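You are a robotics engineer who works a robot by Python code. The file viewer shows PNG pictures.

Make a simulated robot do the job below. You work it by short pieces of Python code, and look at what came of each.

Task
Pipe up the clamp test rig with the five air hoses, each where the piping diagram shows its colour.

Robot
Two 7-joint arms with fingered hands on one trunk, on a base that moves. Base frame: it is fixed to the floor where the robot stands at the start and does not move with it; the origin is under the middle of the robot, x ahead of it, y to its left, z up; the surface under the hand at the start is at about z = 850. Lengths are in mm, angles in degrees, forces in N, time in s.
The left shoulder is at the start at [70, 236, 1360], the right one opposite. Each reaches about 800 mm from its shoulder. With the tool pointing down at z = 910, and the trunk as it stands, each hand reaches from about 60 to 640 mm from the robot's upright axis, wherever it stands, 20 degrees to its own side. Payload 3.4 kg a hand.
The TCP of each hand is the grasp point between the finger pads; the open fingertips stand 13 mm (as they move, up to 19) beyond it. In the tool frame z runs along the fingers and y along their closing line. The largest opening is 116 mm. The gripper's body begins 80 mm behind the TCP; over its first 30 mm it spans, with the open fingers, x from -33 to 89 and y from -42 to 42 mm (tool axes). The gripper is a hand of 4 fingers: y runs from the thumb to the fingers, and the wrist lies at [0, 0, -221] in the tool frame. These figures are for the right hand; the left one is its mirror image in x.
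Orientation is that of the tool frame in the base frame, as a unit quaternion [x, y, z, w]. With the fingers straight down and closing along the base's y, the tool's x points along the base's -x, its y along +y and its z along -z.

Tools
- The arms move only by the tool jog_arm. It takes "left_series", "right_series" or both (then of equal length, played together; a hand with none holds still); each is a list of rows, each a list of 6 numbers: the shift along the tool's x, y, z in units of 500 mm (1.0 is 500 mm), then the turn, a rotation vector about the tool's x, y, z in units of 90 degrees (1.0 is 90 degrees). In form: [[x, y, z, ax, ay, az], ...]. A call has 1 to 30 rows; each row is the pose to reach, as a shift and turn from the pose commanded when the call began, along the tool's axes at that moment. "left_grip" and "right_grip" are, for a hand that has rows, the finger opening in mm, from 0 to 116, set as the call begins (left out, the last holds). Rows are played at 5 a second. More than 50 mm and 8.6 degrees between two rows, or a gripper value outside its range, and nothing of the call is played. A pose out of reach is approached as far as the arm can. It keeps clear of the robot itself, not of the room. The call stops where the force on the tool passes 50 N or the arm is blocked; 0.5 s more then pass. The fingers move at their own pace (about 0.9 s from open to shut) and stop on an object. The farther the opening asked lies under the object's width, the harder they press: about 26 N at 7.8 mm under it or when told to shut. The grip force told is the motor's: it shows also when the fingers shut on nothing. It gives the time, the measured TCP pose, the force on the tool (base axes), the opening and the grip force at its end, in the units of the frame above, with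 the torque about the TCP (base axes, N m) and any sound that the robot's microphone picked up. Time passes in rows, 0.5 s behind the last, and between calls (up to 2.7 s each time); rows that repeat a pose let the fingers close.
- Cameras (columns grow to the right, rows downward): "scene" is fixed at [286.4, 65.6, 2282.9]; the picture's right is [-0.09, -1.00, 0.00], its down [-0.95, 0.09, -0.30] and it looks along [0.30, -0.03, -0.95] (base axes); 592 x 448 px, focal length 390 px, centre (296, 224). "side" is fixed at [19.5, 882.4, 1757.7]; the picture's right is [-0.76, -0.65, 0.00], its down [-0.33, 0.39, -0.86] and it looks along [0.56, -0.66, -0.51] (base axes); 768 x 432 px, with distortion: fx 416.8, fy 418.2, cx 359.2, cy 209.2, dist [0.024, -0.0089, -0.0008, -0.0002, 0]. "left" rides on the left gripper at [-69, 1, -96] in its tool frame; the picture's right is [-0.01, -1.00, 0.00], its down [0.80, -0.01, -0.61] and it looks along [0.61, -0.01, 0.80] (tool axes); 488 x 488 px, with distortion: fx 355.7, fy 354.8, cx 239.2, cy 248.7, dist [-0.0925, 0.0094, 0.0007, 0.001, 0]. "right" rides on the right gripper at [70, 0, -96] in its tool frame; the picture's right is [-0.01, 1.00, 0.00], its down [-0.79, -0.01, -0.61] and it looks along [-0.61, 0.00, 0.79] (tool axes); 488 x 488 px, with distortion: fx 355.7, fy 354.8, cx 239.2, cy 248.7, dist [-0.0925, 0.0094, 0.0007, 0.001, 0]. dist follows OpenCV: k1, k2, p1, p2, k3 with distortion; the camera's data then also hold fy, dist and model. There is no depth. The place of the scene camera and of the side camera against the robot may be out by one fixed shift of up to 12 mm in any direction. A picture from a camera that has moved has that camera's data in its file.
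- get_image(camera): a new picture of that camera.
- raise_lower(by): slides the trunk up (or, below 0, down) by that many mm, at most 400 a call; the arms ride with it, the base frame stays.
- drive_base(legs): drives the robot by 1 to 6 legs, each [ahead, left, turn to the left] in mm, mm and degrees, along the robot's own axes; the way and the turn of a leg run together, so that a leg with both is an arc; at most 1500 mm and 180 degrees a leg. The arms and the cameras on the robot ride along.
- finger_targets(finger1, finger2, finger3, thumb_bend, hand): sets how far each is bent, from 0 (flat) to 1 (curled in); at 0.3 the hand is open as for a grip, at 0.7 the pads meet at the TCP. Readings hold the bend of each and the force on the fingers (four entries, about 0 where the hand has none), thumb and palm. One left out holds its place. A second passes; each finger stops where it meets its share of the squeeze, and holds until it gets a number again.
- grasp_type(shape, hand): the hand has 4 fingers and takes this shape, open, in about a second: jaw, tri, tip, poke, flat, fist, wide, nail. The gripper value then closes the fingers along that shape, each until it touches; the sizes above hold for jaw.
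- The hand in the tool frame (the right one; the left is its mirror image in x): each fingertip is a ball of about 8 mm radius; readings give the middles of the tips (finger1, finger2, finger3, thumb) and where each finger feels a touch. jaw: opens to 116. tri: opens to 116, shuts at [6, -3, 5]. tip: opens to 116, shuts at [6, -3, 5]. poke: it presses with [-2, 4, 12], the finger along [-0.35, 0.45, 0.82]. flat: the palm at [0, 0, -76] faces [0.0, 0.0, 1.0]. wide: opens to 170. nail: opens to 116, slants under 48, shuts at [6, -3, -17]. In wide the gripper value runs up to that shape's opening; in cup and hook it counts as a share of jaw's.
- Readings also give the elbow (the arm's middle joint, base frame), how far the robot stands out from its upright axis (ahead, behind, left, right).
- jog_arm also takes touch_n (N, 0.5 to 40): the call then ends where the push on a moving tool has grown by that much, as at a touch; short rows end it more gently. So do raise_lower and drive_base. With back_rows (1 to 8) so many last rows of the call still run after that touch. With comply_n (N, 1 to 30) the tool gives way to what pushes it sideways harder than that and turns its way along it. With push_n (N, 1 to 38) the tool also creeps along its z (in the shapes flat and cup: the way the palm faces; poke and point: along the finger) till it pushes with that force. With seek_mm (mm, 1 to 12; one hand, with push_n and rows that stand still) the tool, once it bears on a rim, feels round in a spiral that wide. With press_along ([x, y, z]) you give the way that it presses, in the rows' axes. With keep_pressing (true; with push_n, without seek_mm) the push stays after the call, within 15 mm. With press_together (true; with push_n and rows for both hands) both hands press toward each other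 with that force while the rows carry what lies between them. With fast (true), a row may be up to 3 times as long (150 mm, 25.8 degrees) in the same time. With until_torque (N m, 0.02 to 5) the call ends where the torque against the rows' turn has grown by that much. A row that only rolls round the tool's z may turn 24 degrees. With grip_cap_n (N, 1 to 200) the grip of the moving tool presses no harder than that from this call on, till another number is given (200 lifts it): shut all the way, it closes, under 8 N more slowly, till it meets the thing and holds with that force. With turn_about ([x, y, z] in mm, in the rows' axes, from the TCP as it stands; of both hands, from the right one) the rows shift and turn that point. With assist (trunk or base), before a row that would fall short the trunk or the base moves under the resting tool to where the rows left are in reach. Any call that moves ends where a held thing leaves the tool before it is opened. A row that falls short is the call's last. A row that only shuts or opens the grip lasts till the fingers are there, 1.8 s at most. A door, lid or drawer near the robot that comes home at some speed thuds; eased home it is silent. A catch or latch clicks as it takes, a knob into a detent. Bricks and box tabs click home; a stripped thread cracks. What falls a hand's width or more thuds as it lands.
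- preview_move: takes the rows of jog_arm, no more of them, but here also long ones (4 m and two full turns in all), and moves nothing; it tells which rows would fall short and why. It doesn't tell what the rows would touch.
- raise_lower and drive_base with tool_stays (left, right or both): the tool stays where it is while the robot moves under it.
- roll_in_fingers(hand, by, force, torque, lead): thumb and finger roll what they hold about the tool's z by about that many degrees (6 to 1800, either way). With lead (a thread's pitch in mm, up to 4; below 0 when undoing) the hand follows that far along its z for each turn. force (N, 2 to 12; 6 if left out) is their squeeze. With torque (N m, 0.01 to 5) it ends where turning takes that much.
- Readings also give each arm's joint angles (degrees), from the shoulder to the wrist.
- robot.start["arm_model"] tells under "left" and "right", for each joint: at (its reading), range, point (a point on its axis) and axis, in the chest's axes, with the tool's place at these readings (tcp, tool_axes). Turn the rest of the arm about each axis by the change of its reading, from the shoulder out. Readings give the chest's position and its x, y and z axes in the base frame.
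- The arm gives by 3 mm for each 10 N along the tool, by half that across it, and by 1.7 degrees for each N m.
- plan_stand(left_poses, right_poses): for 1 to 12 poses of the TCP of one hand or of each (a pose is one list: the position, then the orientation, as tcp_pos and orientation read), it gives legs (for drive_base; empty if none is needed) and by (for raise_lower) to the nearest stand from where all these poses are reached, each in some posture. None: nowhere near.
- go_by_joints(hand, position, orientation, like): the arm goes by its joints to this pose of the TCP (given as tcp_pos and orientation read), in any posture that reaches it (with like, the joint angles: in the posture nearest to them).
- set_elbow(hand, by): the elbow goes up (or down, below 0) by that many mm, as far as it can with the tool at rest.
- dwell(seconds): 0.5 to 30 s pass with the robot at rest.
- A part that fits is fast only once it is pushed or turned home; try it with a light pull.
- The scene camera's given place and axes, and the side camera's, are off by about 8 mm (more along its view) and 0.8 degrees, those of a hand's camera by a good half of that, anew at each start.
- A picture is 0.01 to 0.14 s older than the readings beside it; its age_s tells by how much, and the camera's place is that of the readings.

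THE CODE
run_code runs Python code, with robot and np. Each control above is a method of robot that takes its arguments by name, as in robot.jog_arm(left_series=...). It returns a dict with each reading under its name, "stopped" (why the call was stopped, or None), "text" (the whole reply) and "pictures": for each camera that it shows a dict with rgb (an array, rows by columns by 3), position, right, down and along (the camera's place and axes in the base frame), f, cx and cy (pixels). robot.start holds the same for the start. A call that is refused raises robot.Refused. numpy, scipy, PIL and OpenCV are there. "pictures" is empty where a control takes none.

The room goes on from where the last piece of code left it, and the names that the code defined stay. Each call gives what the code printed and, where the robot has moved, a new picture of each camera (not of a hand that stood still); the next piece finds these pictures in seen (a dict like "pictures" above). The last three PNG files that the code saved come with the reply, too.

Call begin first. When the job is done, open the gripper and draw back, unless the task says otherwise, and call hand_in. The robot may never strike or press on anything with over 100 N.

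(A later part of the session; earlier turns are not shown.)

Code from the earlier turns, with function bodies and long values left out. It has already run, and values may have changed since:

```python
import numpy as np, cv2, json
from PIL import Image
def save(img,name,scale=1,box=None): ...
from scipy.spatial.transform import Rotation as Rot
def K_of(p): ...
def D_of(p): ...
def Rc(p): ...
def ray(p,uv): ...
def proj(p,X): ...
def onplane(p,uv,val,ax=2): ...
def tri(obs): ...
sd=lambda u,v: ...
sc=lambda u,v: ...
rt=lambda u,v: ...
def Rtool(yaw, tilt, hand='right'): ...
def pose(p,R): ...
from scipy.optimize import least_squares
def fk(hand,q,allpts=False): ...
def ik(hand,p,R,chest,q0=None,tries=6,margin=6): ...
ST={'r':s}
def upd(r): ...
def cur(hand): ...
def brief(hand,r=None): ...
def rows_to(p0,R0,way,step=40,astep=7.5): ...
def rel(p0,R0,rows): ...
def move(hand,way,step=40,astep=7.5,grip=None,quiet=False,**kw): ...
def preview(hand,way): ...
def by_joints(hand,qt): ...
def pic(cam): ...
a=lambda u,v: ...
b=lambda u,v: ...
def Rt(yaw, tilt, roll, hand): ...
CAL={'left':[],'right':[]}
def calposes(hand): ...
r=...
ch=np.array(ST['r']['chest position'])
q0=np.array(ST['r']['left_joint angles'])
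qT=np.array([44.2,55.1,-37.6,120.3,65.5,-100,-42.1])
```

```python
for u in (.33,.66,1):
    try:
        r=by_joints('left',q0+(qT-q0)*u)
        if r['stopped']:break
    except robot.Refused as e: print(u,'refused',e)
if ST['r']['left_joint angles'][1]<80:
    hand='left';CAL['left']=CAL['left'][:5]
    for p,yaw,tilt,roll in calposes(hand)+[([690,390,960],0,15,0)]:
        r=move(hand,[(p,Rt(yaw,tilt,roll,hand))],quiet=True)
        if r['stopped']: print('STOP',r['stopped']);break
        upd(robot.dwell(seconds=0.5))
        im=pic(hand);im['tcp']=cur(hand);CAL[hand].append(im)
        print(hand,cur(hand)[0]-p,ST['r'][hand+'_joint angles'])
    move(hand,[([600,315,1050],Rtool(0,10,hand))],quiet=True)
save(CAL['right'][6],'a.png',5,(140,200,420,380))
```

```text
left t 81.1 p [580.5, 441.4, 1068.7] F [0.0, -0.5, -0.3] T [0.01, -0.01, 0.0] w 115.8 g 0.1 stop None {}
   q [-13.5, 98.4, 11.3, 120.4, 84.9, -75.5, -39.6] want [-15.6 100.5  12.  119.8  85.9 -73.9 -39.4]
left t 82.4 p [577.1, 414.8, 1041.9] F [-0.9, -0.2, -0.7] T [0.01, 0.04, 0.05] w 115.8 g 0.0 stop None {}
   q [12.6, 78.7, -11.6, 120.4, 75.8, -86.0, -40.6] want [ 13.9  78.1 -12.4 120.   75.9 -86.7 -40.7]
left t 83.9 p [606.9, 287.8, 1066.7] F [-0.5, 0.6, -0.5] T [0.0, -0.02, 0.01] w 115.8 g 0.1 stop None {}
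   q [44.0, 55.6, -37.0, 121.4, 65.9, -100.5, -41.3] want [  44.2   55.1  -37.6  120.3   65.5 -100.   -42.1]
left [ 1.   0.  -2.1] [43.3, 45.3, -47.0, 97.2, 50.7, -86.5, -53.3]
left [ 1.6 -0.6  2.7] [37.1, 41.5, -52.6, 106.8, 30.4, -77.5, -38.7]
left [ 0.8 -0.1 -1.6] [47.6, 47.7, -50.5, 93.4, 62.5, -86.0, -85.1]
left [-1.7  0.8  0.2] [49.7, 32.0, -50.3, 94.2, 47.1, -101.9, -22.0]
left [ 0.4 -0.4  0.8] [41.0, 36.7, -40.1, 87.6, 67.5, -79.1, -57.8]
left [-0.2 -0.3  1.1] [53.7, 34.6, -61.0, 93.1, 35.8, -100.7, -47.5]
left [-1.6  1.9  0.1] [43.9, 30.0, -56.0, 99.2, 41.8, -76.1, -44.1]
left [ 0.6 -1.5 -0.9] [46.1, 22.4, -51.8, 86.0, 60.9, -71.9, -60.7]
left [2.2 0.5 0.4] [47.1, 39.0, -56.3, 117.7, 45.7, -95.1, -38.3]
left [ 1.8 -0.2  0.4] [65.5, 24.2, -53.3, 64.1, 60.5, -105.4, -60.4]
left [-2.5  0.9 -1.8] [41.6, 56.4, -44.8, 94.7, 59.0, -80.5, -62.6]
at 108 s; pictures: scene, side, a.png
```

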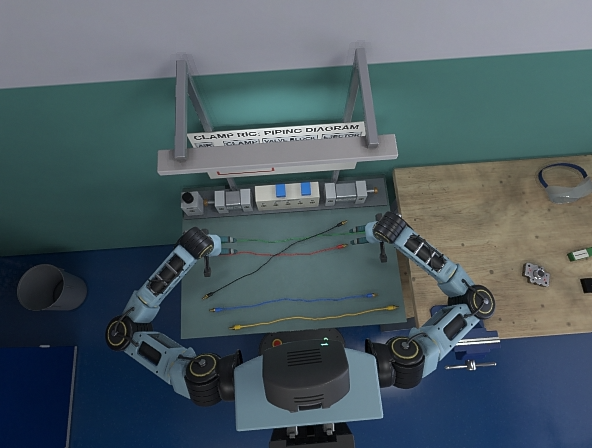

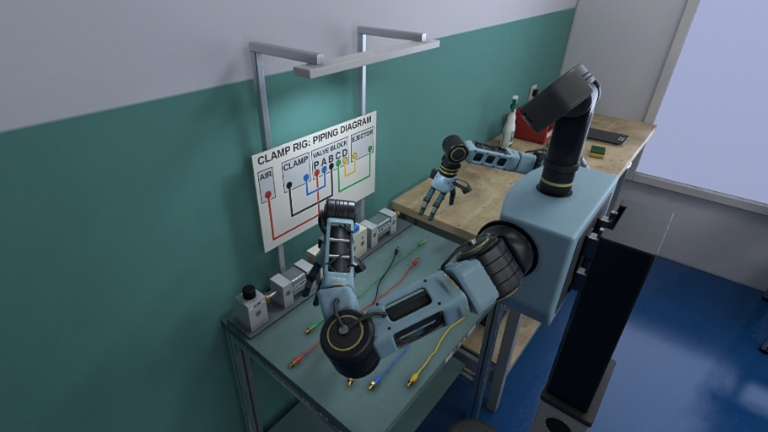

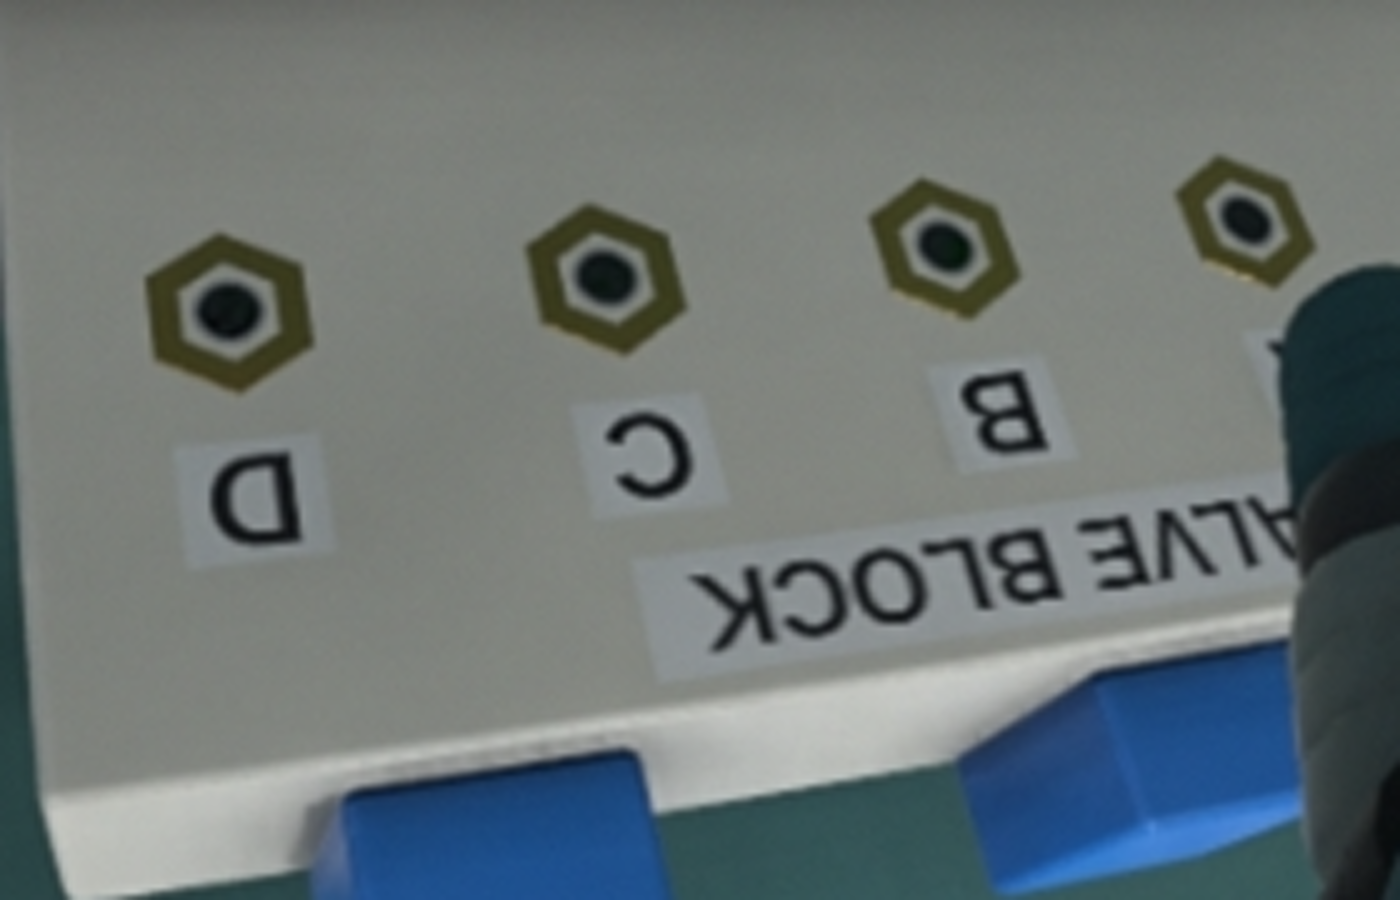

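```python
PORT={'AIR':[785,412,912],'CL':[785,302,912],'CR':[785,212,912],'P':[785,148,912],'A':[785,103,912],'B':[785,58,912],'C':[785,13,912],'D':[785,-32,912],'EL':[785,-100,912],'ER':[785,-215,912]}
PORT={k:np.array(v,float) for k,v in PORT.items()}
def warp_face(im,c,half=26,res=.25):
    g=np.arange(-half,half+1e-6,res);Y,Z=np.meshgrid(-g,-g)
    X=np.c_[np.full(Y.size,c[0]),c[1]+Y.ravel(),c[2]+Z.ravel()]
    uv=proj(im,X).reshape(len(g),len(g),2).astype(np.float32)
    return cv2.remap(im['rgb'],uv[...,0],uv[...,1],cv2.INTER_CUBIC),g
def hex_t(res=.25):
    g=np.arange(-11,11+1e-6,res);Y,Z=np.meshgrid(g,g)
    h=np.max([np.abs(Y*np.cos(a)+Z*np.sin(a)) for a in np.radians([0,60,120])],axis=0)
    t=np.ones_like(Y);t[h<8.3]=.25;t[h<5.2]=1;t[np.hypot(Y,Z)<3.5]=.15
    return cv2.GaussianBlur(t.astype(np.float32),(0,0),2)
HT=hex_t()
def find_port(im,c,half=26):
    Xc=(c-im['position'])@Rc(im)
    if Xc[2]<30 or np.abs(Xc[:2]/Xc[2]).max()>.72: return None
    w,g=warp_face(im,c,half)
    m=cv2.matchTemplate(w[...,2].astype(np.float32),HT,cv2.TM_CCOEFF_NORMED)
    _,sc_,_,(i,j)=cv2.minMaxLoc(m);o=HT.shape[0]//2
    X=np.array([c[0],c[1]-g[i+o],c[2]-g[j+o]])
    return proj(im,X)[0],sc_,X
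OBS=[]
for hand in CAL:
    for n,im in enumerate(CAL[hand]):
        for k,c in PORT.items():
            f=find_port(im,c)
            if f and f[1]>.7: OBS.append((hand,n,k,f[0],f[1]))
print(len(OBS),np.round([o[4] for o in OBS],2))
HE={'left':np.zeros(6),'right':np.zeros(6)}
def corr(im,hand,he=None):
    he=HE[hand] if he is None else he
    R=Rc(im);U,_,Vt=np.linalg.svd(R);R=U@Vt
    R2=R@Rot.from_rotvec(np.radians(he[3:])).as_matrix()
    return {**im,'position':np.array(im['position'])+R@he[:3],'right':R2[:,0],'down':R2[:,1],'along':R2[:,2]}
names=list(PORT)
def res(x):
    he={'left':x[:6],'right':x[6:12]};P=x[12:].reshape(-1,3)
    out=[proj(corr(CAL[h][n],h,he[h]),P[names.index(k)])[0]-uv for h,n,k,uv,_ in OBS]
    return np.r_[np.ravel(out),x[:12]/np.array([4,4,4,.5,.5,.5]*2)*.5]
sol=least_squares(res,np.r_[np.zeros(12),np.ravel([PORT[k] for k in names])],loss='soft_l1')
np.set_printoptions(precision=2)
print('he',sol.x[:6],sol.x[6:12]);e=sol.fun[:-12].reshape(-1,2);print('rms',e.std(0),np.abs(e).max(0))
for k,p in zip(names,sol.x[12:].reshape(-1,3)):print(k,p,sum(o[2]==k for o in OBS))
for h in CAL:
    for n in range(len(CAL[h])):
        idx=[i for i,o in enumerate(OBS) if o[0]==h and o[1]==n]
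        if idx:print(h,n,len(idx),e[idx].mean(0),e[idx].std(0))
```

```text
54 [0.9 0.9 0.9 0.9 0.9 0.9 0.9 0.9 0.9 0.9 0.9 0.9 0.9 0.9 0.7 0.9 0.9 0.9 0.8 0.9 0.9 0.9 0.9 0.9 0.9 0.9 0.9 0.9 0.9 0.9 0.9 0.9 0.9 0.9 0.9 0.9 0.9 0.9 0.9
 0.9 0.8 1.  0.9 0.7 0.7 0.7 0.8 0.8 0.7 0.7 0.8 0.8 0.8 0.8]
he [-4.07  0.19 -7.62  0.3   0.01  0.15] [-1.37  2.15  4.27  0.07  0.13  0.38]
rms [0.55 0.74] [1.42 2.28]
AIR [781.75 416.2  912.76] 3
CL [779.72 308.19 913.34] 11
CR [779.02 214.23 912.68] 11
P [778.39 150.92 912.32] 9
A [777.48 105.78 912.34] 6
B [776.6   60.94 912.49] 6
C [775.98  16.06 912.59] 3
D [775.64 -28.82 912.5 ] 2
EL [774.67 -96.69 912.09] 3
ER [ 792.82 -194.42  897.54] 0
left 0 1 [ 0.81 -0.9 ] [0. 0.]
left 1 2 [-0.8  -1.59] [0.18 0.14]
left 2 3 [-0.15 -0.42] [0.09 0.07]
left 3 2 [-1.17  1.12] [0.22 0.02]
left 4 3 [-1.14 -0.65] [0.21 0.2 ]
left 5 1 [-0.02  0.09] [0. 0.]
left 6 3 [0.27 0.05] [0.13 0.1 ]
left 7 3 [-0.2  -0.45] [0.24 0.09]
left 8 3 [ 0.39 -0.  ] [0.17 0.16]
left 9 3 [0.98 0.1 ] [0.09 0.15]
left 10 2 [0.22 0.31] [0.26 0.01]
left 11 4 [0.36 0.64] [0.07 0.17]
left 12 4 [-0.09 -0.61] [0.21 0.16]
left 13 4 [0.21 0.18] [0.02 0.09]
left 14 3 [-0.07  2.06] [0.49 0.26]
left 15 2 [-0.34  0.15] [0.38 0.22]
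right 2 1 [-0.02  0.17] [0. 0.]
right 6 2 [-0.23  0.59] [0.22 0.01]
right 7 4 [ 0.21 -0.39] [0.31 0.05]
right 8 4 [-0.06  0.07] [0.02 0.34]
at 108 s; pictures: none, as the robot has not moved
```

```python
HE={'left':sol.x[:6].copy(),'right':sol.x[6:12].copy()}
PORT={k:p.copy() for k,p in zip(names,sol.x[12:].reshape(-1,3))};PORT['ER']=np.array([773.3,-211,912.3])
def find_port(im,c,half=18):
    Xc=(c-im['position'])@Rc(im)
    if Xc[2]<30 or np.abs(Xc[:2]/Xc[2]).max()>.72: return None
    w,g=warp_face(im,c,half)
    m=cv2.matchTemplate(w[...,2].astype(np.float32),HT,cv2.TM_CCOEFF_NORMED)
    _,sc_,_,(i,j)=cv2.minMaxLoc(m);o=HT.shape[0]//2
    X=np.array([c[0],c[1]-g[i+o],c[2]-g[j+o]])
    return proj(im,X)[0],sc_,X
tiles=[]
for n,im in enumerate(CAL['right']):
    for k in('ER','EL','D'):
        f=find_port(corr(im,'right'),PORT[k],30)
        if f: print(n,k,round(f[1],2),f[2]);tiles.append(warp_face(corr(im,'right'),PORT[k],30)[0])
while len(tiles)%7:tiles.append(tiles[0]*0)
save(np.vstack([np.hstack(tiles[i:i+7]) for i in range(0,len(tiles),7)]),'a.png',.8)
```

```text
0 ER 0.93 [ 773.3  -210.    913.55]
0 EL 0.46 [774.67 -91.44 931.09]
1 ER 0.72 [ 773.3  -210.75  912.55]
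1 EL 0.92 [774.67 -96.94 913.34]
1 D 0.64 [775.64 -29.32 913.5 ]
2 ER 0.92 [ 773.3  -209.75  911.3 ]
2 EL 0.93 [774.67 -96.69 911.84]
2 D 0.93 [775.64 -29.32 912.25]
3 ER 0.91 [ 773.3 -210.5  912.3]
3 EL 0.92 [774.67 -96.69 913.59]
3 D 0.39 [775.64 -36.32 900.75]
4 ER 0.39 [ 773.3 -200.5  924.3]
4 EL 0.93 [774.67 -96.94 911.84]
4 D 0.92 [775.64 -29.57 912.  ]
5 ER 0.9 [ 773.3  -209.75  912.55]
5 EL 0.49 [774.67 -88.94 913.84]
6 EL 0.48 [774.67 -94.94 927.34]
6 D 0.91 [775.64 -28.57 911.5 ]
7 D 0.34 [775.64 -22.57 931.5 ]
8 ER 0.3 [ 773.3 -206.5  893.3]
8 EL 0.92 [774.67 -96.69 911.84]
8 D 0.92 [775.64 -28.82 912.25]
9 ER 0.88 [ 773.3  -209.75  912.05]
9 EL 0.91 [774.67 -96.69 914.09]
9 D 0.9 [775.64 -29.82 914.75]
at 108 s; pictures: a.png
```

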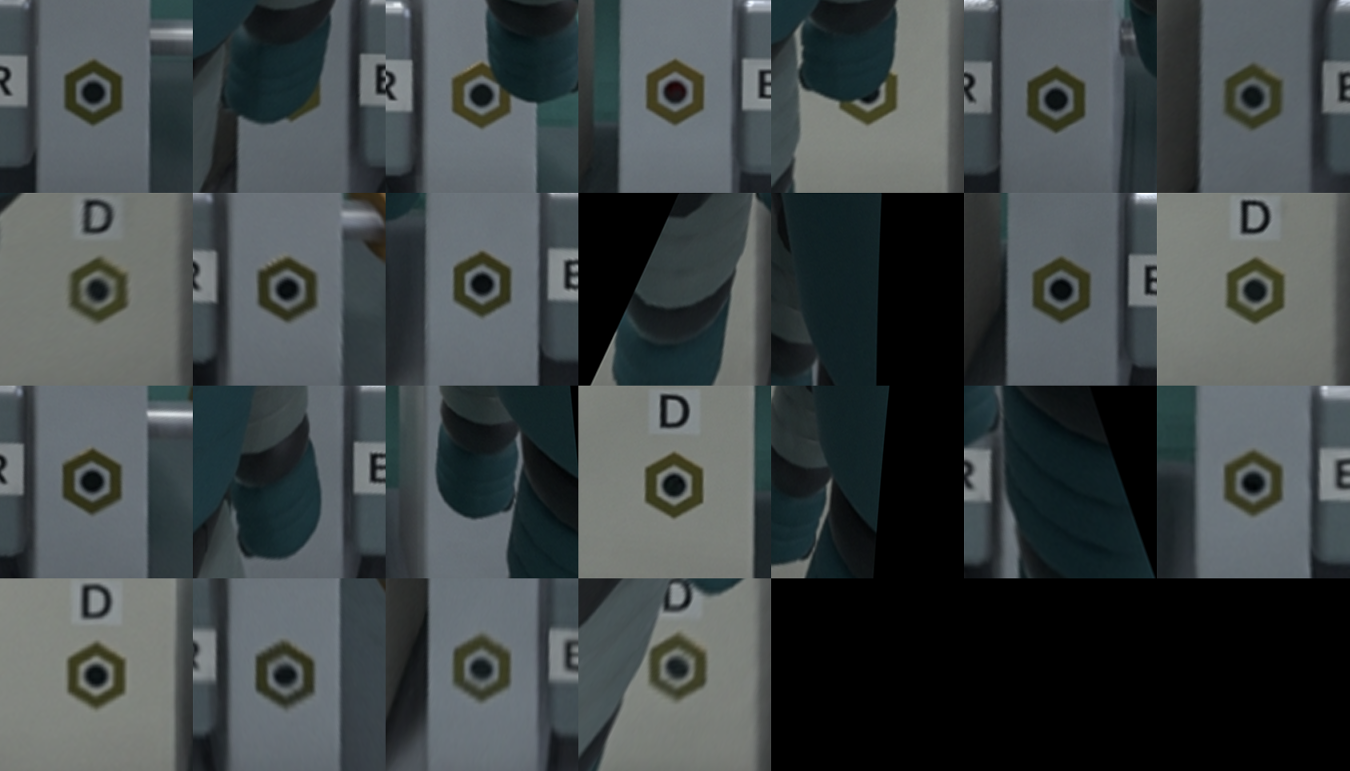

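```python
OBS=[]
for hand in CAL:
    for n,im in enumerate(CAL[hand]):
        for k,c in PORT.items():
            f=find_port(corr(im,hand),c)
            if f and f[1]>.83: OBS.append((hand,n,k,f[0],f[1]))
sol=least_squares(res,np.r_[HE['left'],HE['right'],np.ravel([PORT[k] for k in names])],loss='soft_l1')
print(len(OBS),'he',sol.x[:6],sol.x[6:12]);e=sol.fun[:-12].reshape(-1,2);print('rms',e.std(0),np.abs(e).max(0))
for k,p in zip(names,sol.x[12:].reshape(-1,3)):print(k,p,sum(o[2]==k for o in OBS))
HE={'left':sol.x[:6].copy(),'right':sol.x[6:12].copy()}
PORT={k:p.copy() for k,p in zip(names,sol.x[12:].reshape(-1,3))}
def cpic(hand):
    im=corr(pic(hand),hand);im['tcp']=cur(hand);im['tips']=np.array(ST['r'][hand+'_fingertips']);im['hand']=hand;return im
def overlay(im,pts=(),balls=(),lines=(),scale=3,box=None,flip=True):
    box=box or (0,0,im['rgb'].shape[1],im['rgb'].shape[0])
    I=cv2.resize(im['rgb'][box[1]:box[3],box[0]:box[2]],None,fx=scale,fy=scale,interpolation=cv2.INTER_CUBIC)
    T=lambda X:(proj(im,X)+.5-np.array(box[:2]))*scale-.5
    for X in pts:
        u=T(X)[0]
        if np.abs(u).max()<1e4:cv2.drawMarker(I,(int(round(u[0])),int(round(u[1]))),(255,0,255),cv2.MARKER_CROSS,10,1)
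    for X,rad in balls:
        d=np.array(X)-im['position'];L=np.linalg.norm(d);d/=L;a=np.cross(d,[.3,.5,.8]);a/=np.linalg.norm(a);b=np.cross(d,a)
        t=np.linspace(0,2*np.pi,40)[:,None];cv2.polylines(I,[np.round(T(X+rad*(np.cos(t)*a+np.sin(t)*b))).astype(np.int32)],True,(255,255,0),1)
    for L in lines: cv2.polylines(I,[np.round(T(np.array(L))).astype(np.int32)],False,(255,0,255),1)
    return I
def tipsW(im): p,R=im['tcp'];return [p+R@t for t in im['tips']]
r=upd(robot.jog_arm(left_series=[[0]*6]*6,right_series=[[0]*6]*6,left_grip=16,right_grip=16))
ims=[cpic('right'),cpic('left')]
Image.fromarray(np.hstack([overlay(i,balls=[(t,8) for t in tipsW(i)],scale=3,box=(110,130,380,340)) for i in ims])).save('a.png')
print(ims[0]['tips'],ims[1]['tips'])
for i in ims:
    p,R=i['tcp'];print(R.T@(i['position']-p))
```

```text
69 he [-3.45 -0.88 -7.26  0.23 -0.11  0.14] [-1.84  1.54  3.86  0.05  0.19  0.09]
rms [0.55 0.8 ] [1.59 2.47]
AIR [781.6  416.4  911.92] 3
CL [779.96 308.39 912.13] 12
CR [778.92 214.3  911.78] 11
P [778.16 150.97 911.48] 8
A [777.03 105.84 911.72] 6
B [776.5   60.95 911.68] 6
C [775.82  15.94 911.46] 5
D [775.65 -28.86 911.38] 6
EL [774.59 -96.86 911.99] 7
ER [ 772.76 -210.17  912.44] 5
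[[ 18.9  16.1   4.6]
 [-19.   16.    4.9]
 [-19.4 -16.1   5.1]
 [ 19.4 -16.4   5.2]] [[-19.1  16.2   4.4]
 [ 18.8  15.5   4.4]
 [ 19.1 -16.    4.4]
 [-19.2 -16.1   5.2]]
[ 66.55  -0.94 -92.25]
[ -75.75    3.68 -101.66]
at 111 s; pictures: scene, right, left, side, a.png
```

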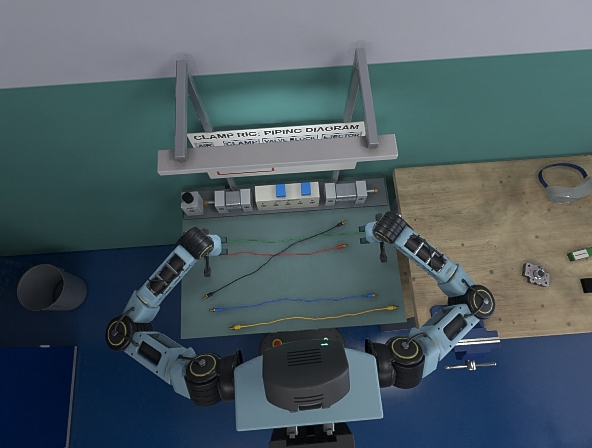

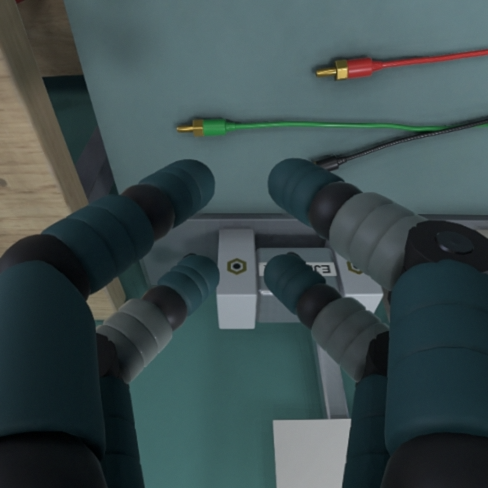

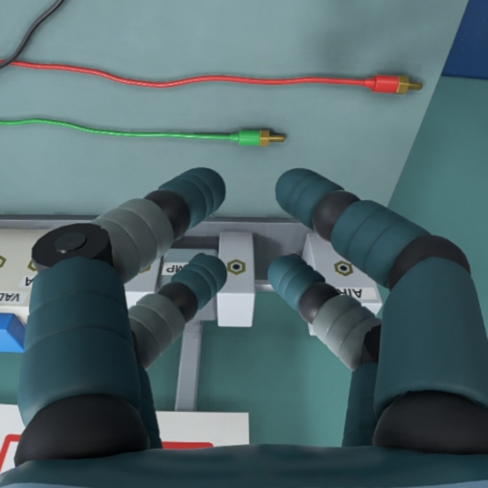

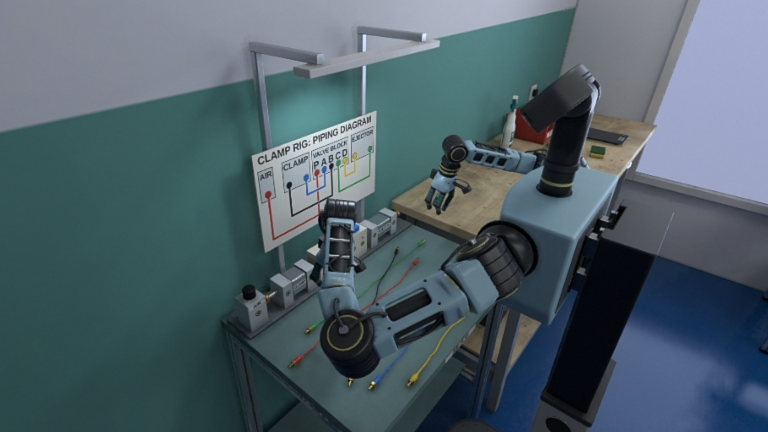

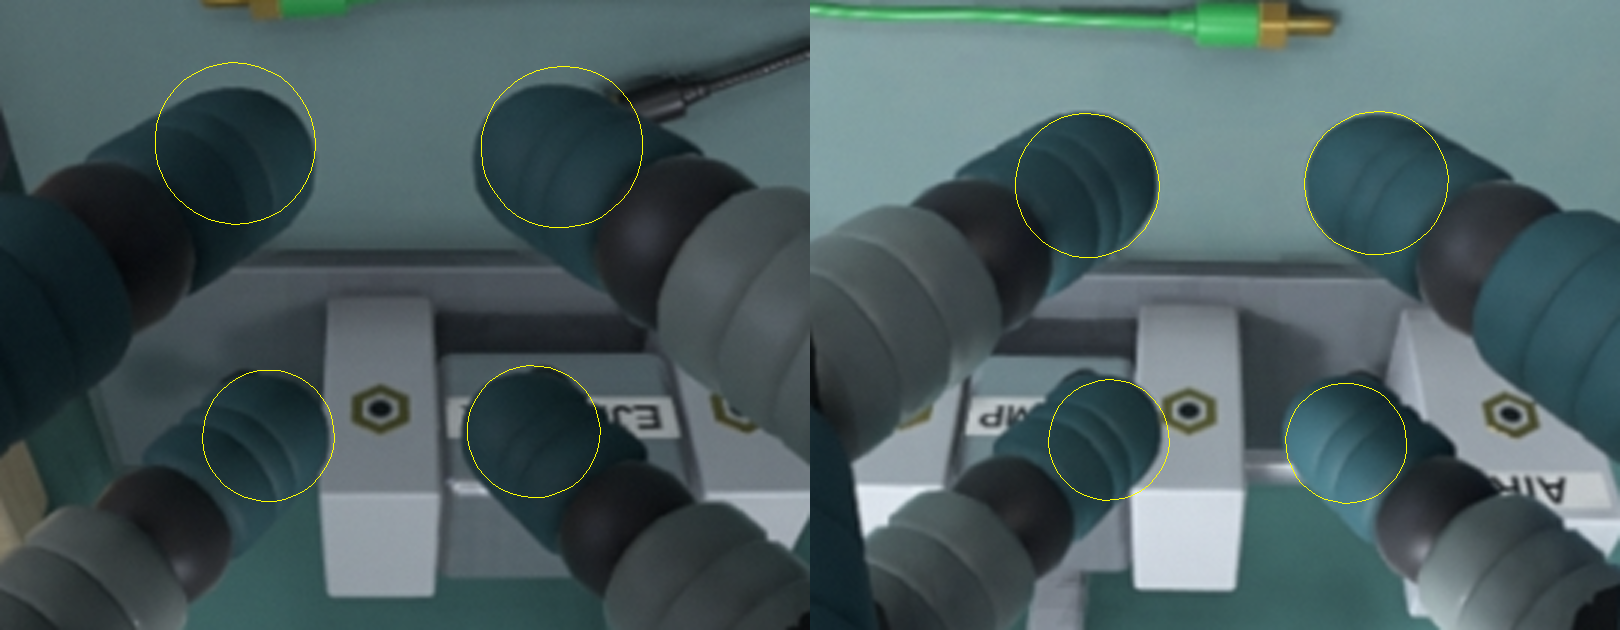

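```python
def warp_top(im,c,z,hx=20,hy=40,res=.125,yaw=0,grid=True):
    # picture: right = heading 'yaw', up = its left
    a=np.array([np.cos(np.radians(yaw)),np.sin(np.radians(yaw)),0]);b=np.array([-a[1],a[0],0])
    gu=np.arange(-hy,hy+1e-6,res);gv=np.arange(-hx,hx+1e-6,res);U,V=np.meshgrid(gu,-gv)
    X=np.array([c[0],c[1],z])+U.reshape(-1,1)*a+V.reshape(-1,1)*b
    uv=proj(im,X).reshape(*U.shape,2).astype(np.float32)
    w=cv2.remap(im['rgb'],uv[...,0],uv[...,1],cv2.INTER_CUBIC)
    if grid:
        for u in range(-int(hy//10)*10,int(hy)+1,10):
            for v in range(-int(hx//10)*10,int(hx)+1,10):
                cv2.drawMarker(w,(int((u+hy)/res),int((hx-v)/res)),(255,0,255) if (u or v) else (255,255,255),cv2.MARKER_CROSS,7 if (u or v) else 15,1)
    return w
t=[warp_top(corr(CAL['right'][n],'right'),[707,-140],857,15,35,yaw=-75) for n in (0,1,2,3,4,5)]+[warp_top(corr(CAL['left'][n],'left'),[668,335],857,15,35,yaw=90) for n in (0,1,2)]
Image.fromarray(np.vstack([np.hstack(t[i:i+3]) for i in (0,3,6)])).save('a.png')
```

```text
at 111 s; pictures: a.png
```

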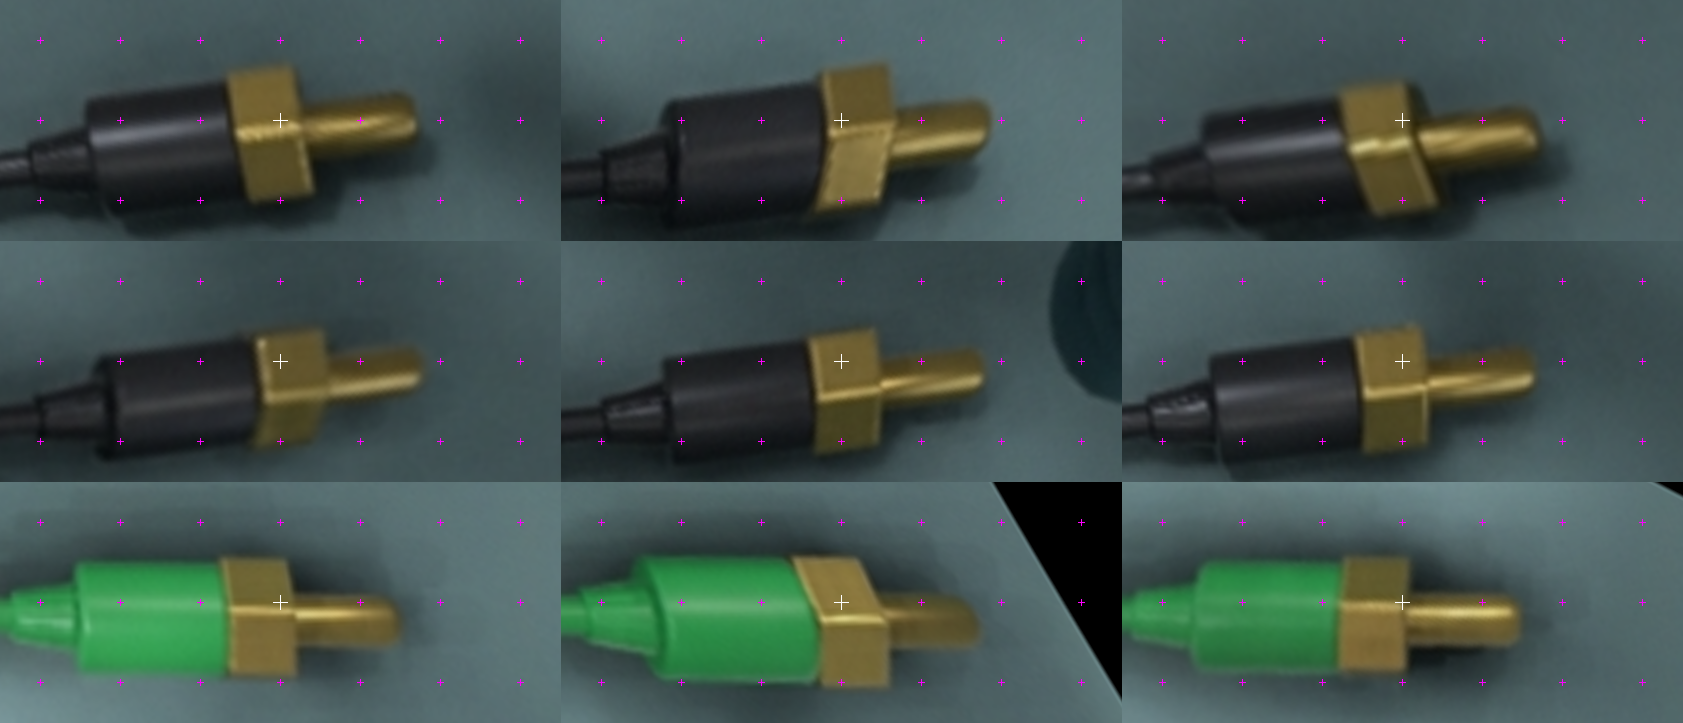

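```python
from scipy.optimize import minimize
sig=lambda x:1/(1+np.exp(-np.clip(x,-30,30)))
def probs(rgb,col):
    f=rgb.astype(np.float32)+4;r,g,b=f[...,0],f[...,1],f[...,2]
    rg,bg=np.log(r/g),np.log(b/g)
    brass=sig((rg-bg-.2)/.08)*sig((.5-rg)/.06)*sig((rg+.2)/.05)
    c={'green':sig((-bg-.22)/.06)*sig((-rg-.25)/.06),'red':sig((rg-.35)/.08),'blue':sig((bg-.3)/.06),
       'black':sig((rg+.14)/.03)*sig((bg+.08)/.03)*sig((95-g)/10),'yellow':brass}[col]
    return brass,c
SEC=[('b',[(0,3),(12.5,3),(14,2)]),('b',[(-8,7.4),(0,7.4)]),('c',[(-26,6.8),(-8,6.8)]),('c',[(-34,2.6),(-26,4)])]
def axis_of(yaw,pitch): y,p=np.radians([yaw,pitch]);return np.array([np.cos(y)*np.cos(p),np.sin(y)*np.cos(p),np.sin(p)])
TT=np.linspace(0,2*np.pi,20,endpoint=False)[:,None]
def plug_polys(im,N,a):
    u=np.cross(a,[0.01,0,1]);u/=np.linalg.norm(u);v=np.cross(a,u);ring=np.cos(TT)*u+np.sin(TT)*v
    out=[]
    for kind,cs in SEC:
        X=np.vstack([N+a*s_+ring*r_ for s_,r_ in cs]);d=np.linalg.norm(X.mean(0)-im['position'])
        out.append((d,kind,cv2.convexHull(proj(im,X).astype(np.float32))[:,0]))
    return sorted(out,key=lambda t:-t[0])
class PF:
    def __init__(s,im,col,N,S=4,rad=75):
        s.im=im;s.S=S;c=proj(im,N)[0];d=np.linalg.norm(N-im['position']);h=int(rad*356/d*.8)
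        s.x0,s.y0=max(0,int(c[0])-h),max(0,int(c[1])-h);crop=im['rgb'][s.y0:int(c[1])+h,s.x0:int(c[0])+h]
        crop=cv2.resize(crop,None,fx=S,fy=S,interpolation=cv2.INTER_CUBIC);b,c_=probs(crop,col)
        s.b=2*b-1;s.c=2*c_-1;s.w=(d/356/S)**2
    def score(s,N,a):
        polys=[(k,((P+.5-[s.x0,s.y0])*s.S-.5)) for _,k,P in plug_polys(s.im,N,a)]
        allp=np.vstack([p for _,p in polys]);lo=np.clip(np.floor(allp.min(0)).astype(int),0,None);hi=np.minimum(np.ceil(allp.max(0)).astype(int)+1,s.b.shape[::-1])
        if (hi<=lo).any():return -1e3
        m=np.zeros((hi[1]-lo[1],hi[0]-lo[0]),np.uint8)
        for k,P in polys:cv2.fillConvexPoly(m,np.round((P-lo)*16).astype(np.int32),1 if k=='b' else 2,cv2.LINE_8,4)
        return (s.b[lo[1]:hi[1],lo[0]:hi[0]][m==1].sum()+s.c[lo[1]:hi[1],lo[0]:hi[0]][m==2].sum())*s.w
def nm(f,x0,steps,it=2):
    x=np.array(x0,float)
    for k in range(it):
        r=minimize(f,x,method='Nelder-Mead',options=dict(initial_simplex=np.vstack([x,x+np.diag(steps)*(1 if k%2==0 else -.5)]),xatol=.03,fatol=.02,maxfev=500));x=r.x
    return x,-r.fun
ZP=857.
def fit_table(ims,col,N0,yaw0,search=12,z=None):
    z=z or ZP;pf=[PF(i,col,np.array([N0[0],N0[1],z])) for i in ims]
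    f=lambda x:-sum(p.score(np.array([x[0],x[1],z]),axis_of(x[2],0)) for p in pf)
    g=np.arange(-search,search+1,4);c=min(([N0[0]+i,N0[1]+j,yaw0] for i in g for j in g),key=f)
    x,sc_=nm(f,c,[2,2,6]);return np.array([x[0],x[1],z]),x[2],sc_/len(ims)
def show_plug(im,N,a,scale=5,half=60,pts=(),balls=()):
    c=proj(im,N-a*8)[0].astype(int);x0=int(np.clip(c[0]-half,0,488-2*half));y0=int(np.clip(c[1]-half,0,488-2*half));box=(x0,y0,x0+2*half,y0+2*half)
    I=overlay(im,pts=pts,balls=balls,scale=scale,box=box)
    for _,k,P in plug_polys(im,N,a):cv2.polylines(I,[np.round((P+.5-[x0,y0])*scale-.5).astype(np.int32)],True,(255,0,255),1)
    return I
N,yaw,sc_=fit_table([corr(CAL['right'][n],'right') for n in (0,1,3,4,5)],'black',[706,-143],-70);print(N,yaw,sc_)
SG=16.5   # front finger pair sits this far behind the nut's face
def grasp_pose(N,yaw,hand,h): 
    return np.r_[(N-axis_of(yaw,0)*(SG+19))[:2],850+13+h],Rtool(yaw,0,hand)
p,R=grasp_pose(N,yaw,'right',60)
move('right',[(p+[0,0,60],R),(p,R)],grip=36)
im=cpic('right');N,yaw,sc_=fit_table([im],'black',N,yaw,4);print(N,yaw,sc_)
Image.fromarray(show_plug(im,N,axis_of(yaw,0))).save('a.png')
```

```text
[ 705.18 -143.43  857.  ] -68.89100923579119 335.272595878114
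right t 114.0 p [695.1, -110.1, 925.4] F [-0.2, 0.4, 1.0] T [0.02, 0.01, -0.04] w 35.4 g 0.1 stop None {}
   err [2.71 0.22 2.4 ] 0.4 q [50.8, 23.5, -51.3, 74.5, 50.2, -96.6, 14.8]
[ 703.74 -144.98  857.  ] -67.96977688498353 265.88016413148387
at 114 s; pictures: scene, right, side, a.png
```

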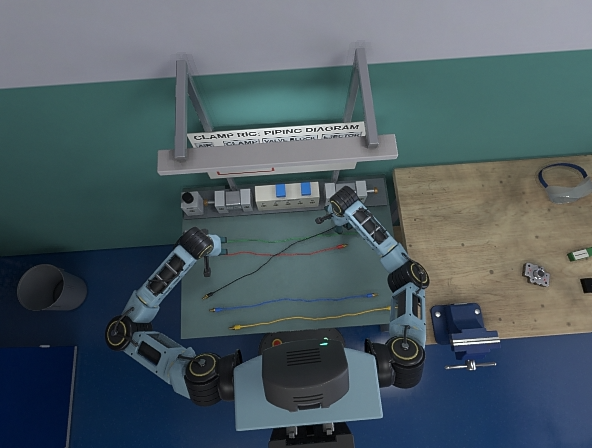

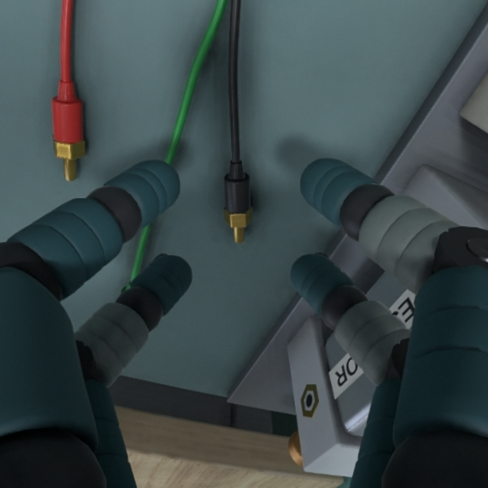

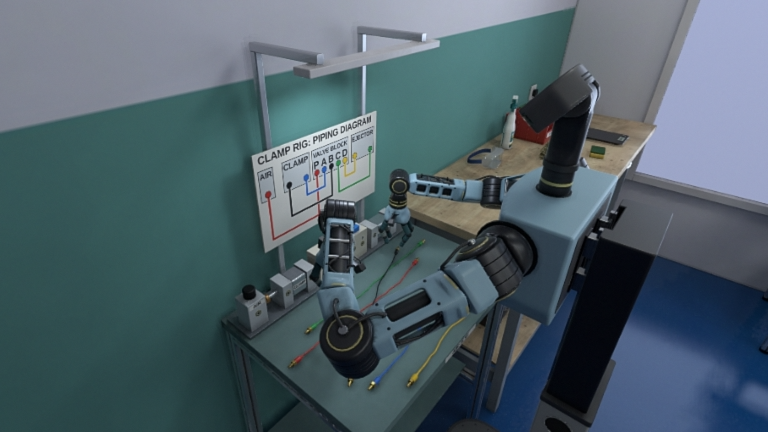

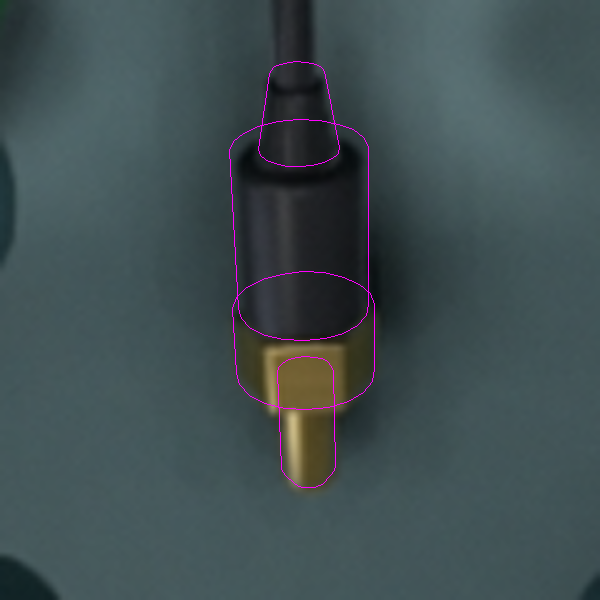

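```python
def fine(hand,p,R,tol=.7,n=4,**kw):
    for i in range(n):
        pc,Rcur=cur(hand)
        if np.linalg.norm(pc-p)<tol and np.degrees(Rot.from_matrix(Rcur.T@R).magnitude())<.4:break
        rows=rel(pc,Rcur,rows_to(pc,Rcur,[(p,R)],15,4));rows+=[rows[-1]]
        r=upd(robot.jog_arm(**{hand+'_series':rows},**kw))
        if r['stopped']:print('STOP',r['stopped']);break
    pc,Rcur=cur(hand);print('fine',i,pc-p,round(np.degrees(Rot.from_matrix(Rcur.T@R).magnitude()),2),ST['r'][hand+'_wrist_force'])
def grip(hand,w,n=3,**kw):
    r=upd(robot.jog_arm(**{hand+'_series':[[0]*6]*n,hand+'_grip':w},**kw));return r
grip('right',24)
r=upd(robot.finger_targets(finger1=.664,thumb_bend=.664,hand='right'));print(r['right_fingertips'],r['right_bend'],r['right_width'])
p,R=grasp_pose(N,yaw,'right',16)
fine('right',p,R)
im=cpic('right');N,yaw,sc_=fit_table([im],'black',N,yaw,0);print(N,yaw,sc_)
Image.fromarray(show_plug(im,N,axis_of(yaw,0),half=110,scale=3,pts=[np.r_[t[:2],858] for t in tipsW(im)])).save('a.png')
```

```text
[[19.5, 14.2, 5.2], [-19.3, 20.0, 4.0], [-18.9, -19.9, 4.1], [18.8, -13.7, 5.3]] [0.66, 0.62, 0.62, 0.66] 12.6
fine 3 [-1.33  0.17  0.5 ] 0.26 [0.0, 1.3, 0.0]
[ 704.69 -144.7   857.  ] -67.75460617564651 102.36584874711235
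at 119 s; pictures: scene, right, side, a.png
```

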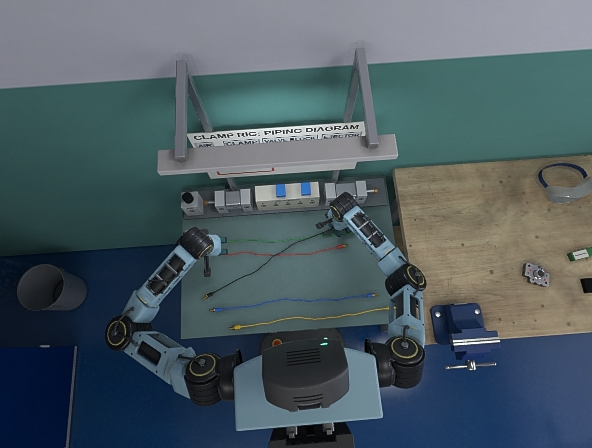

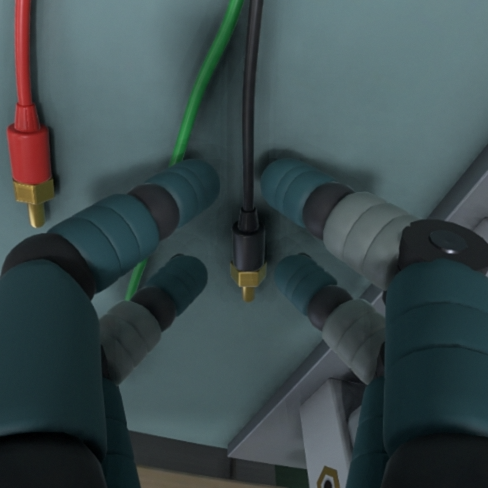

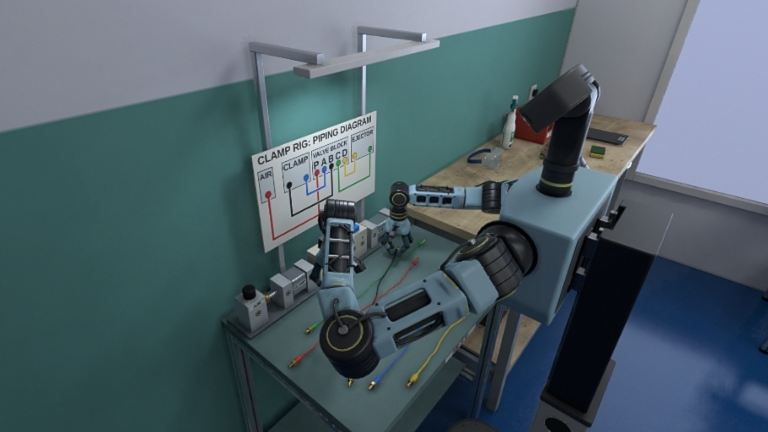

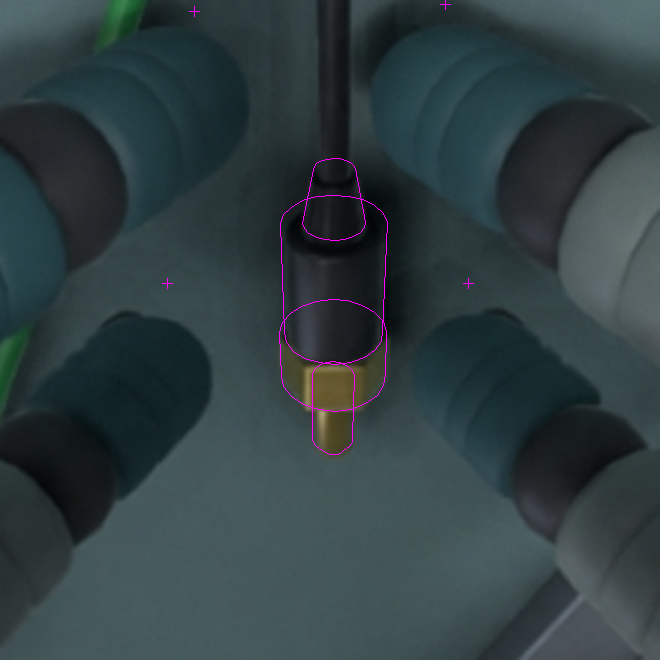

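```python
def step(hand,d,n=1,hold=1,rot=None,**kw):
    # world-frame relative step from the commanded pose
    p,R=cur(hand);d=np.array(d,float);rv=np.zeros(3) if rot is None else R.T@np.array(rot,float)/90
    rows=[[float(x) for x in np.r_[R.T@d*(i+1)/n/500,rv*(i+1)/n]] for i in range(n)];rows+=[rows[-1]]*hold
    return upd(robot.jog_arm(**{hand+'_series':rows},**kw))
p,R=grasp_pose(N,yaw,'right',8);r=step('right',p-cur('right')[0],2);brief('right')
r=step('right',[0,0,-14],10,0,touch_n=3);brief('right');print(r['text'])
```

```text
right t 120.2 p [692.7, -113.3, 870.2] F [1.1, -0.3, -0.2] T [0.01, -0.01, -0.01] w 12.6 g 0.0 stop None {}
right t 122.1 p [692.4, -112.7, 864.2] F [0.0, 0.3, 0.5] T [0.0, -0.01, -0.02] w 12.5 g 0.2 stop stopped in row 7 (right hand): the force on the tool changed by as much as was asked; the commanded pose now lies on the row's line, as far along as the tool got {}
clock: 122.1
left_tcp_pos: [600.6, 314.1, 1051.5]
left_orientation: [0.996, 0.003, 0.087, -0.003]
left_wrist_force: [-0.1, -0.8, -0.1]
left_torque: [0.06, -0.01, 0.03]
left_width: 16.0
left_gripper_force: 0.0
left_shape: tip
left_bend: [0.65, 0.65, 0.65, 0.64]
left_finger forces: [0.1, 0.0, 0.0, 0.1, 0.1, 0.0]
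left_fingertips: [[-19.1, 16.2, 4.4], [18.8, 15.5, 4.4], [19.1, -16.0, 4.4], [-19.2, -16.1, 5.2]]
left_joint angles: [47.1, 59.7, -42.6, 119.8, 68.2, -100.5, -42.2]
left_elbow: [345.1, 516.5, 1190.3]
right_tcp_pos: [692.4, -112.7, 864.2]
right_orientation: [0.559, 0.829, -0.002, -0.001]
right_wrist_force: [0.0, 0.3, 0.5]
right_torque: [0.0, -0.01, -0.02]
right_width: 12.5
right_gripper_force: 0.2
right_shape: fingers
right_bend: [0.66, 0.62, 0.62, 0.66]
right_finger forces: [0.1, 0.0, 0.0, 0.0, 0.0, 0.0]
right_fingertips: [[19.5, 14.2, 5.2], [-19.3, 20.0, 4.0], [-18.9, -19.9, 4.1], [18.8, -13.7, 5.3]]
right_joint angles: [47.6, 21.1, -53.2, 66.5, 47.6, -88.7, 10.6]
right_elbow: [422.6, -259.3, 1112.4]
right joints allow a turn about the tool's z of: [190.0, -190.0]
trunk travel left (down, up): [-785.0, 155.0]
robot x, y, heading: [148.5, 56.4, -0.3]
stands out: [609.0, 263.0, 539.0, 390.0]
chest position: [152.7, 54.4, 1278.3]
chest axes: [[1.0, -0.0015, -0.0032], [0.0015, 1.0, -0.0006], [0.0032, 0.0006, 1.0]]
stopped in row 7 (right hand): the force on the tool changed by as much as was asked; the commanded pose now lies on the row's line, as far along as the tool got
at 122 s; pictures: scene, right, side
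```

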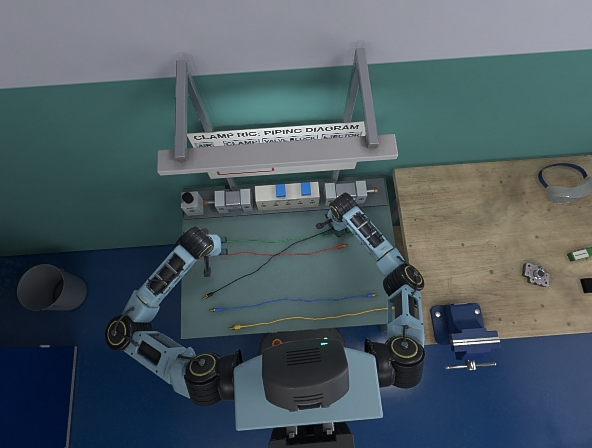

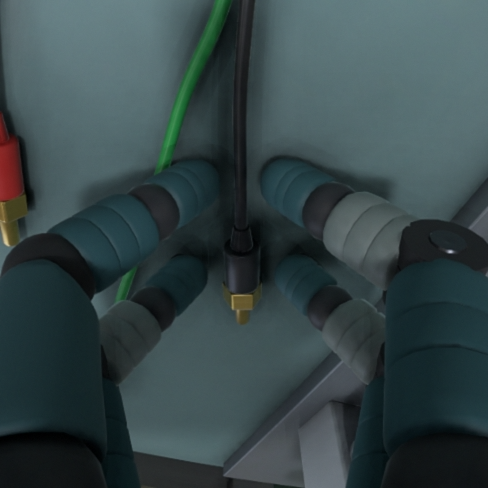

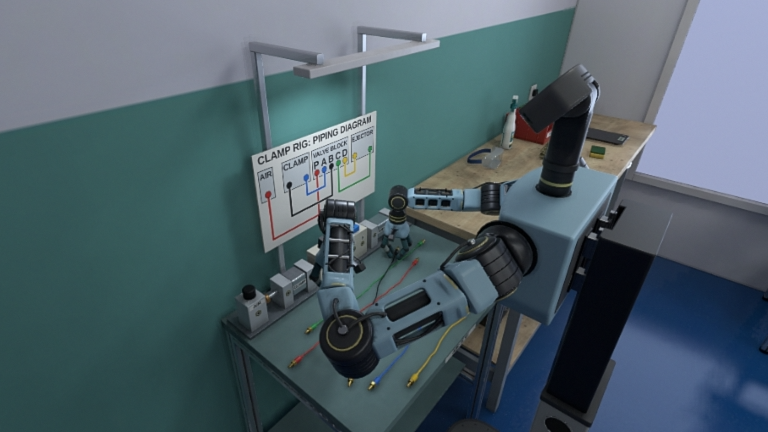

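```python
def fingers(hand):
    r=ST['r'];print('   tips',r[hand+'_fingertips'],'ff',r[hand+'_finger forces'],'bend',r[hand+'_bend'],r[hand+'_shape'])
r=grip('right',0,6,grip_cap_n=20);brief('right');fingers('right');print([l for l in r['text'].split('\n') if 'touch' in l or 'sound' in l])
im=cpic('right');N1,yaw1,sc_=fit_table([im],'black',N,yaw,0);print(N1,yaw1,sc_)
I1=show_plug(im,N1,axis_of(yaw1,0),half=110,scale=3)
r=step('right',[0,0,24],4);brief('right');fingers('right')
im2=cpic('right')
p,R=im['tcp'];Nt=R.T@(N1-p);at=R.T@axis_of(yaw1,0);print(Nt,at)
p,R=im2['tcp']
Image.fromarray(np.hstack([I1,show_plug(im2,p+R@Nt,R@at,half=110,scale=3)])).save('a.png')
```

```text
right t 124.1 p [693.9, -113.2, 864.4] F [-0.2, -0.2, 2.7] T [-0.01, -0.01, 0.02] w 0.0 g 5.5 stop None {}
   tips [[18.9, 9.2, 6.4], [-19.5, 12.0, 4.4], [-19.1, -11.6, 3.6], [19.3, -8.1, 6.0]] ff [0.0, 5.0, 5.7, 0.0, 1.0, 0.0] bend [0.69, 0.67, 0.68, 0.7] tip
['right_touch: [-, [-19.2, 7.4, 6.7], [-18.1, -5.5, 7.9], [18.4, -8.2, 14.9]]']
[ 704.41 -143.01  857.  ] -68.2060512662681 -10.422214231782633
right t 125.7 p [692.4, -113.2, 887.3] F [0.2, -0.2, 0.5] T [0.03, -0.01, 0.01] w 0.0 g 13.3 stop None {}
   tips [[19.1, 7.9, 5.9], [-18.5, 6.0, 2.0], [-18.6, -5.2, 3.0], [18.9, -7.5, 6.1]] ff [0.0, 0.1, 0.0, 0.0, 0.0, 0.1] bend [0.69, 0.71, 0.72, 0.7] tip
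[-31.56  -1.41   7.48] [-1. -0.  0.]
at 126 s; pictures: scene, right, side, a.png
```

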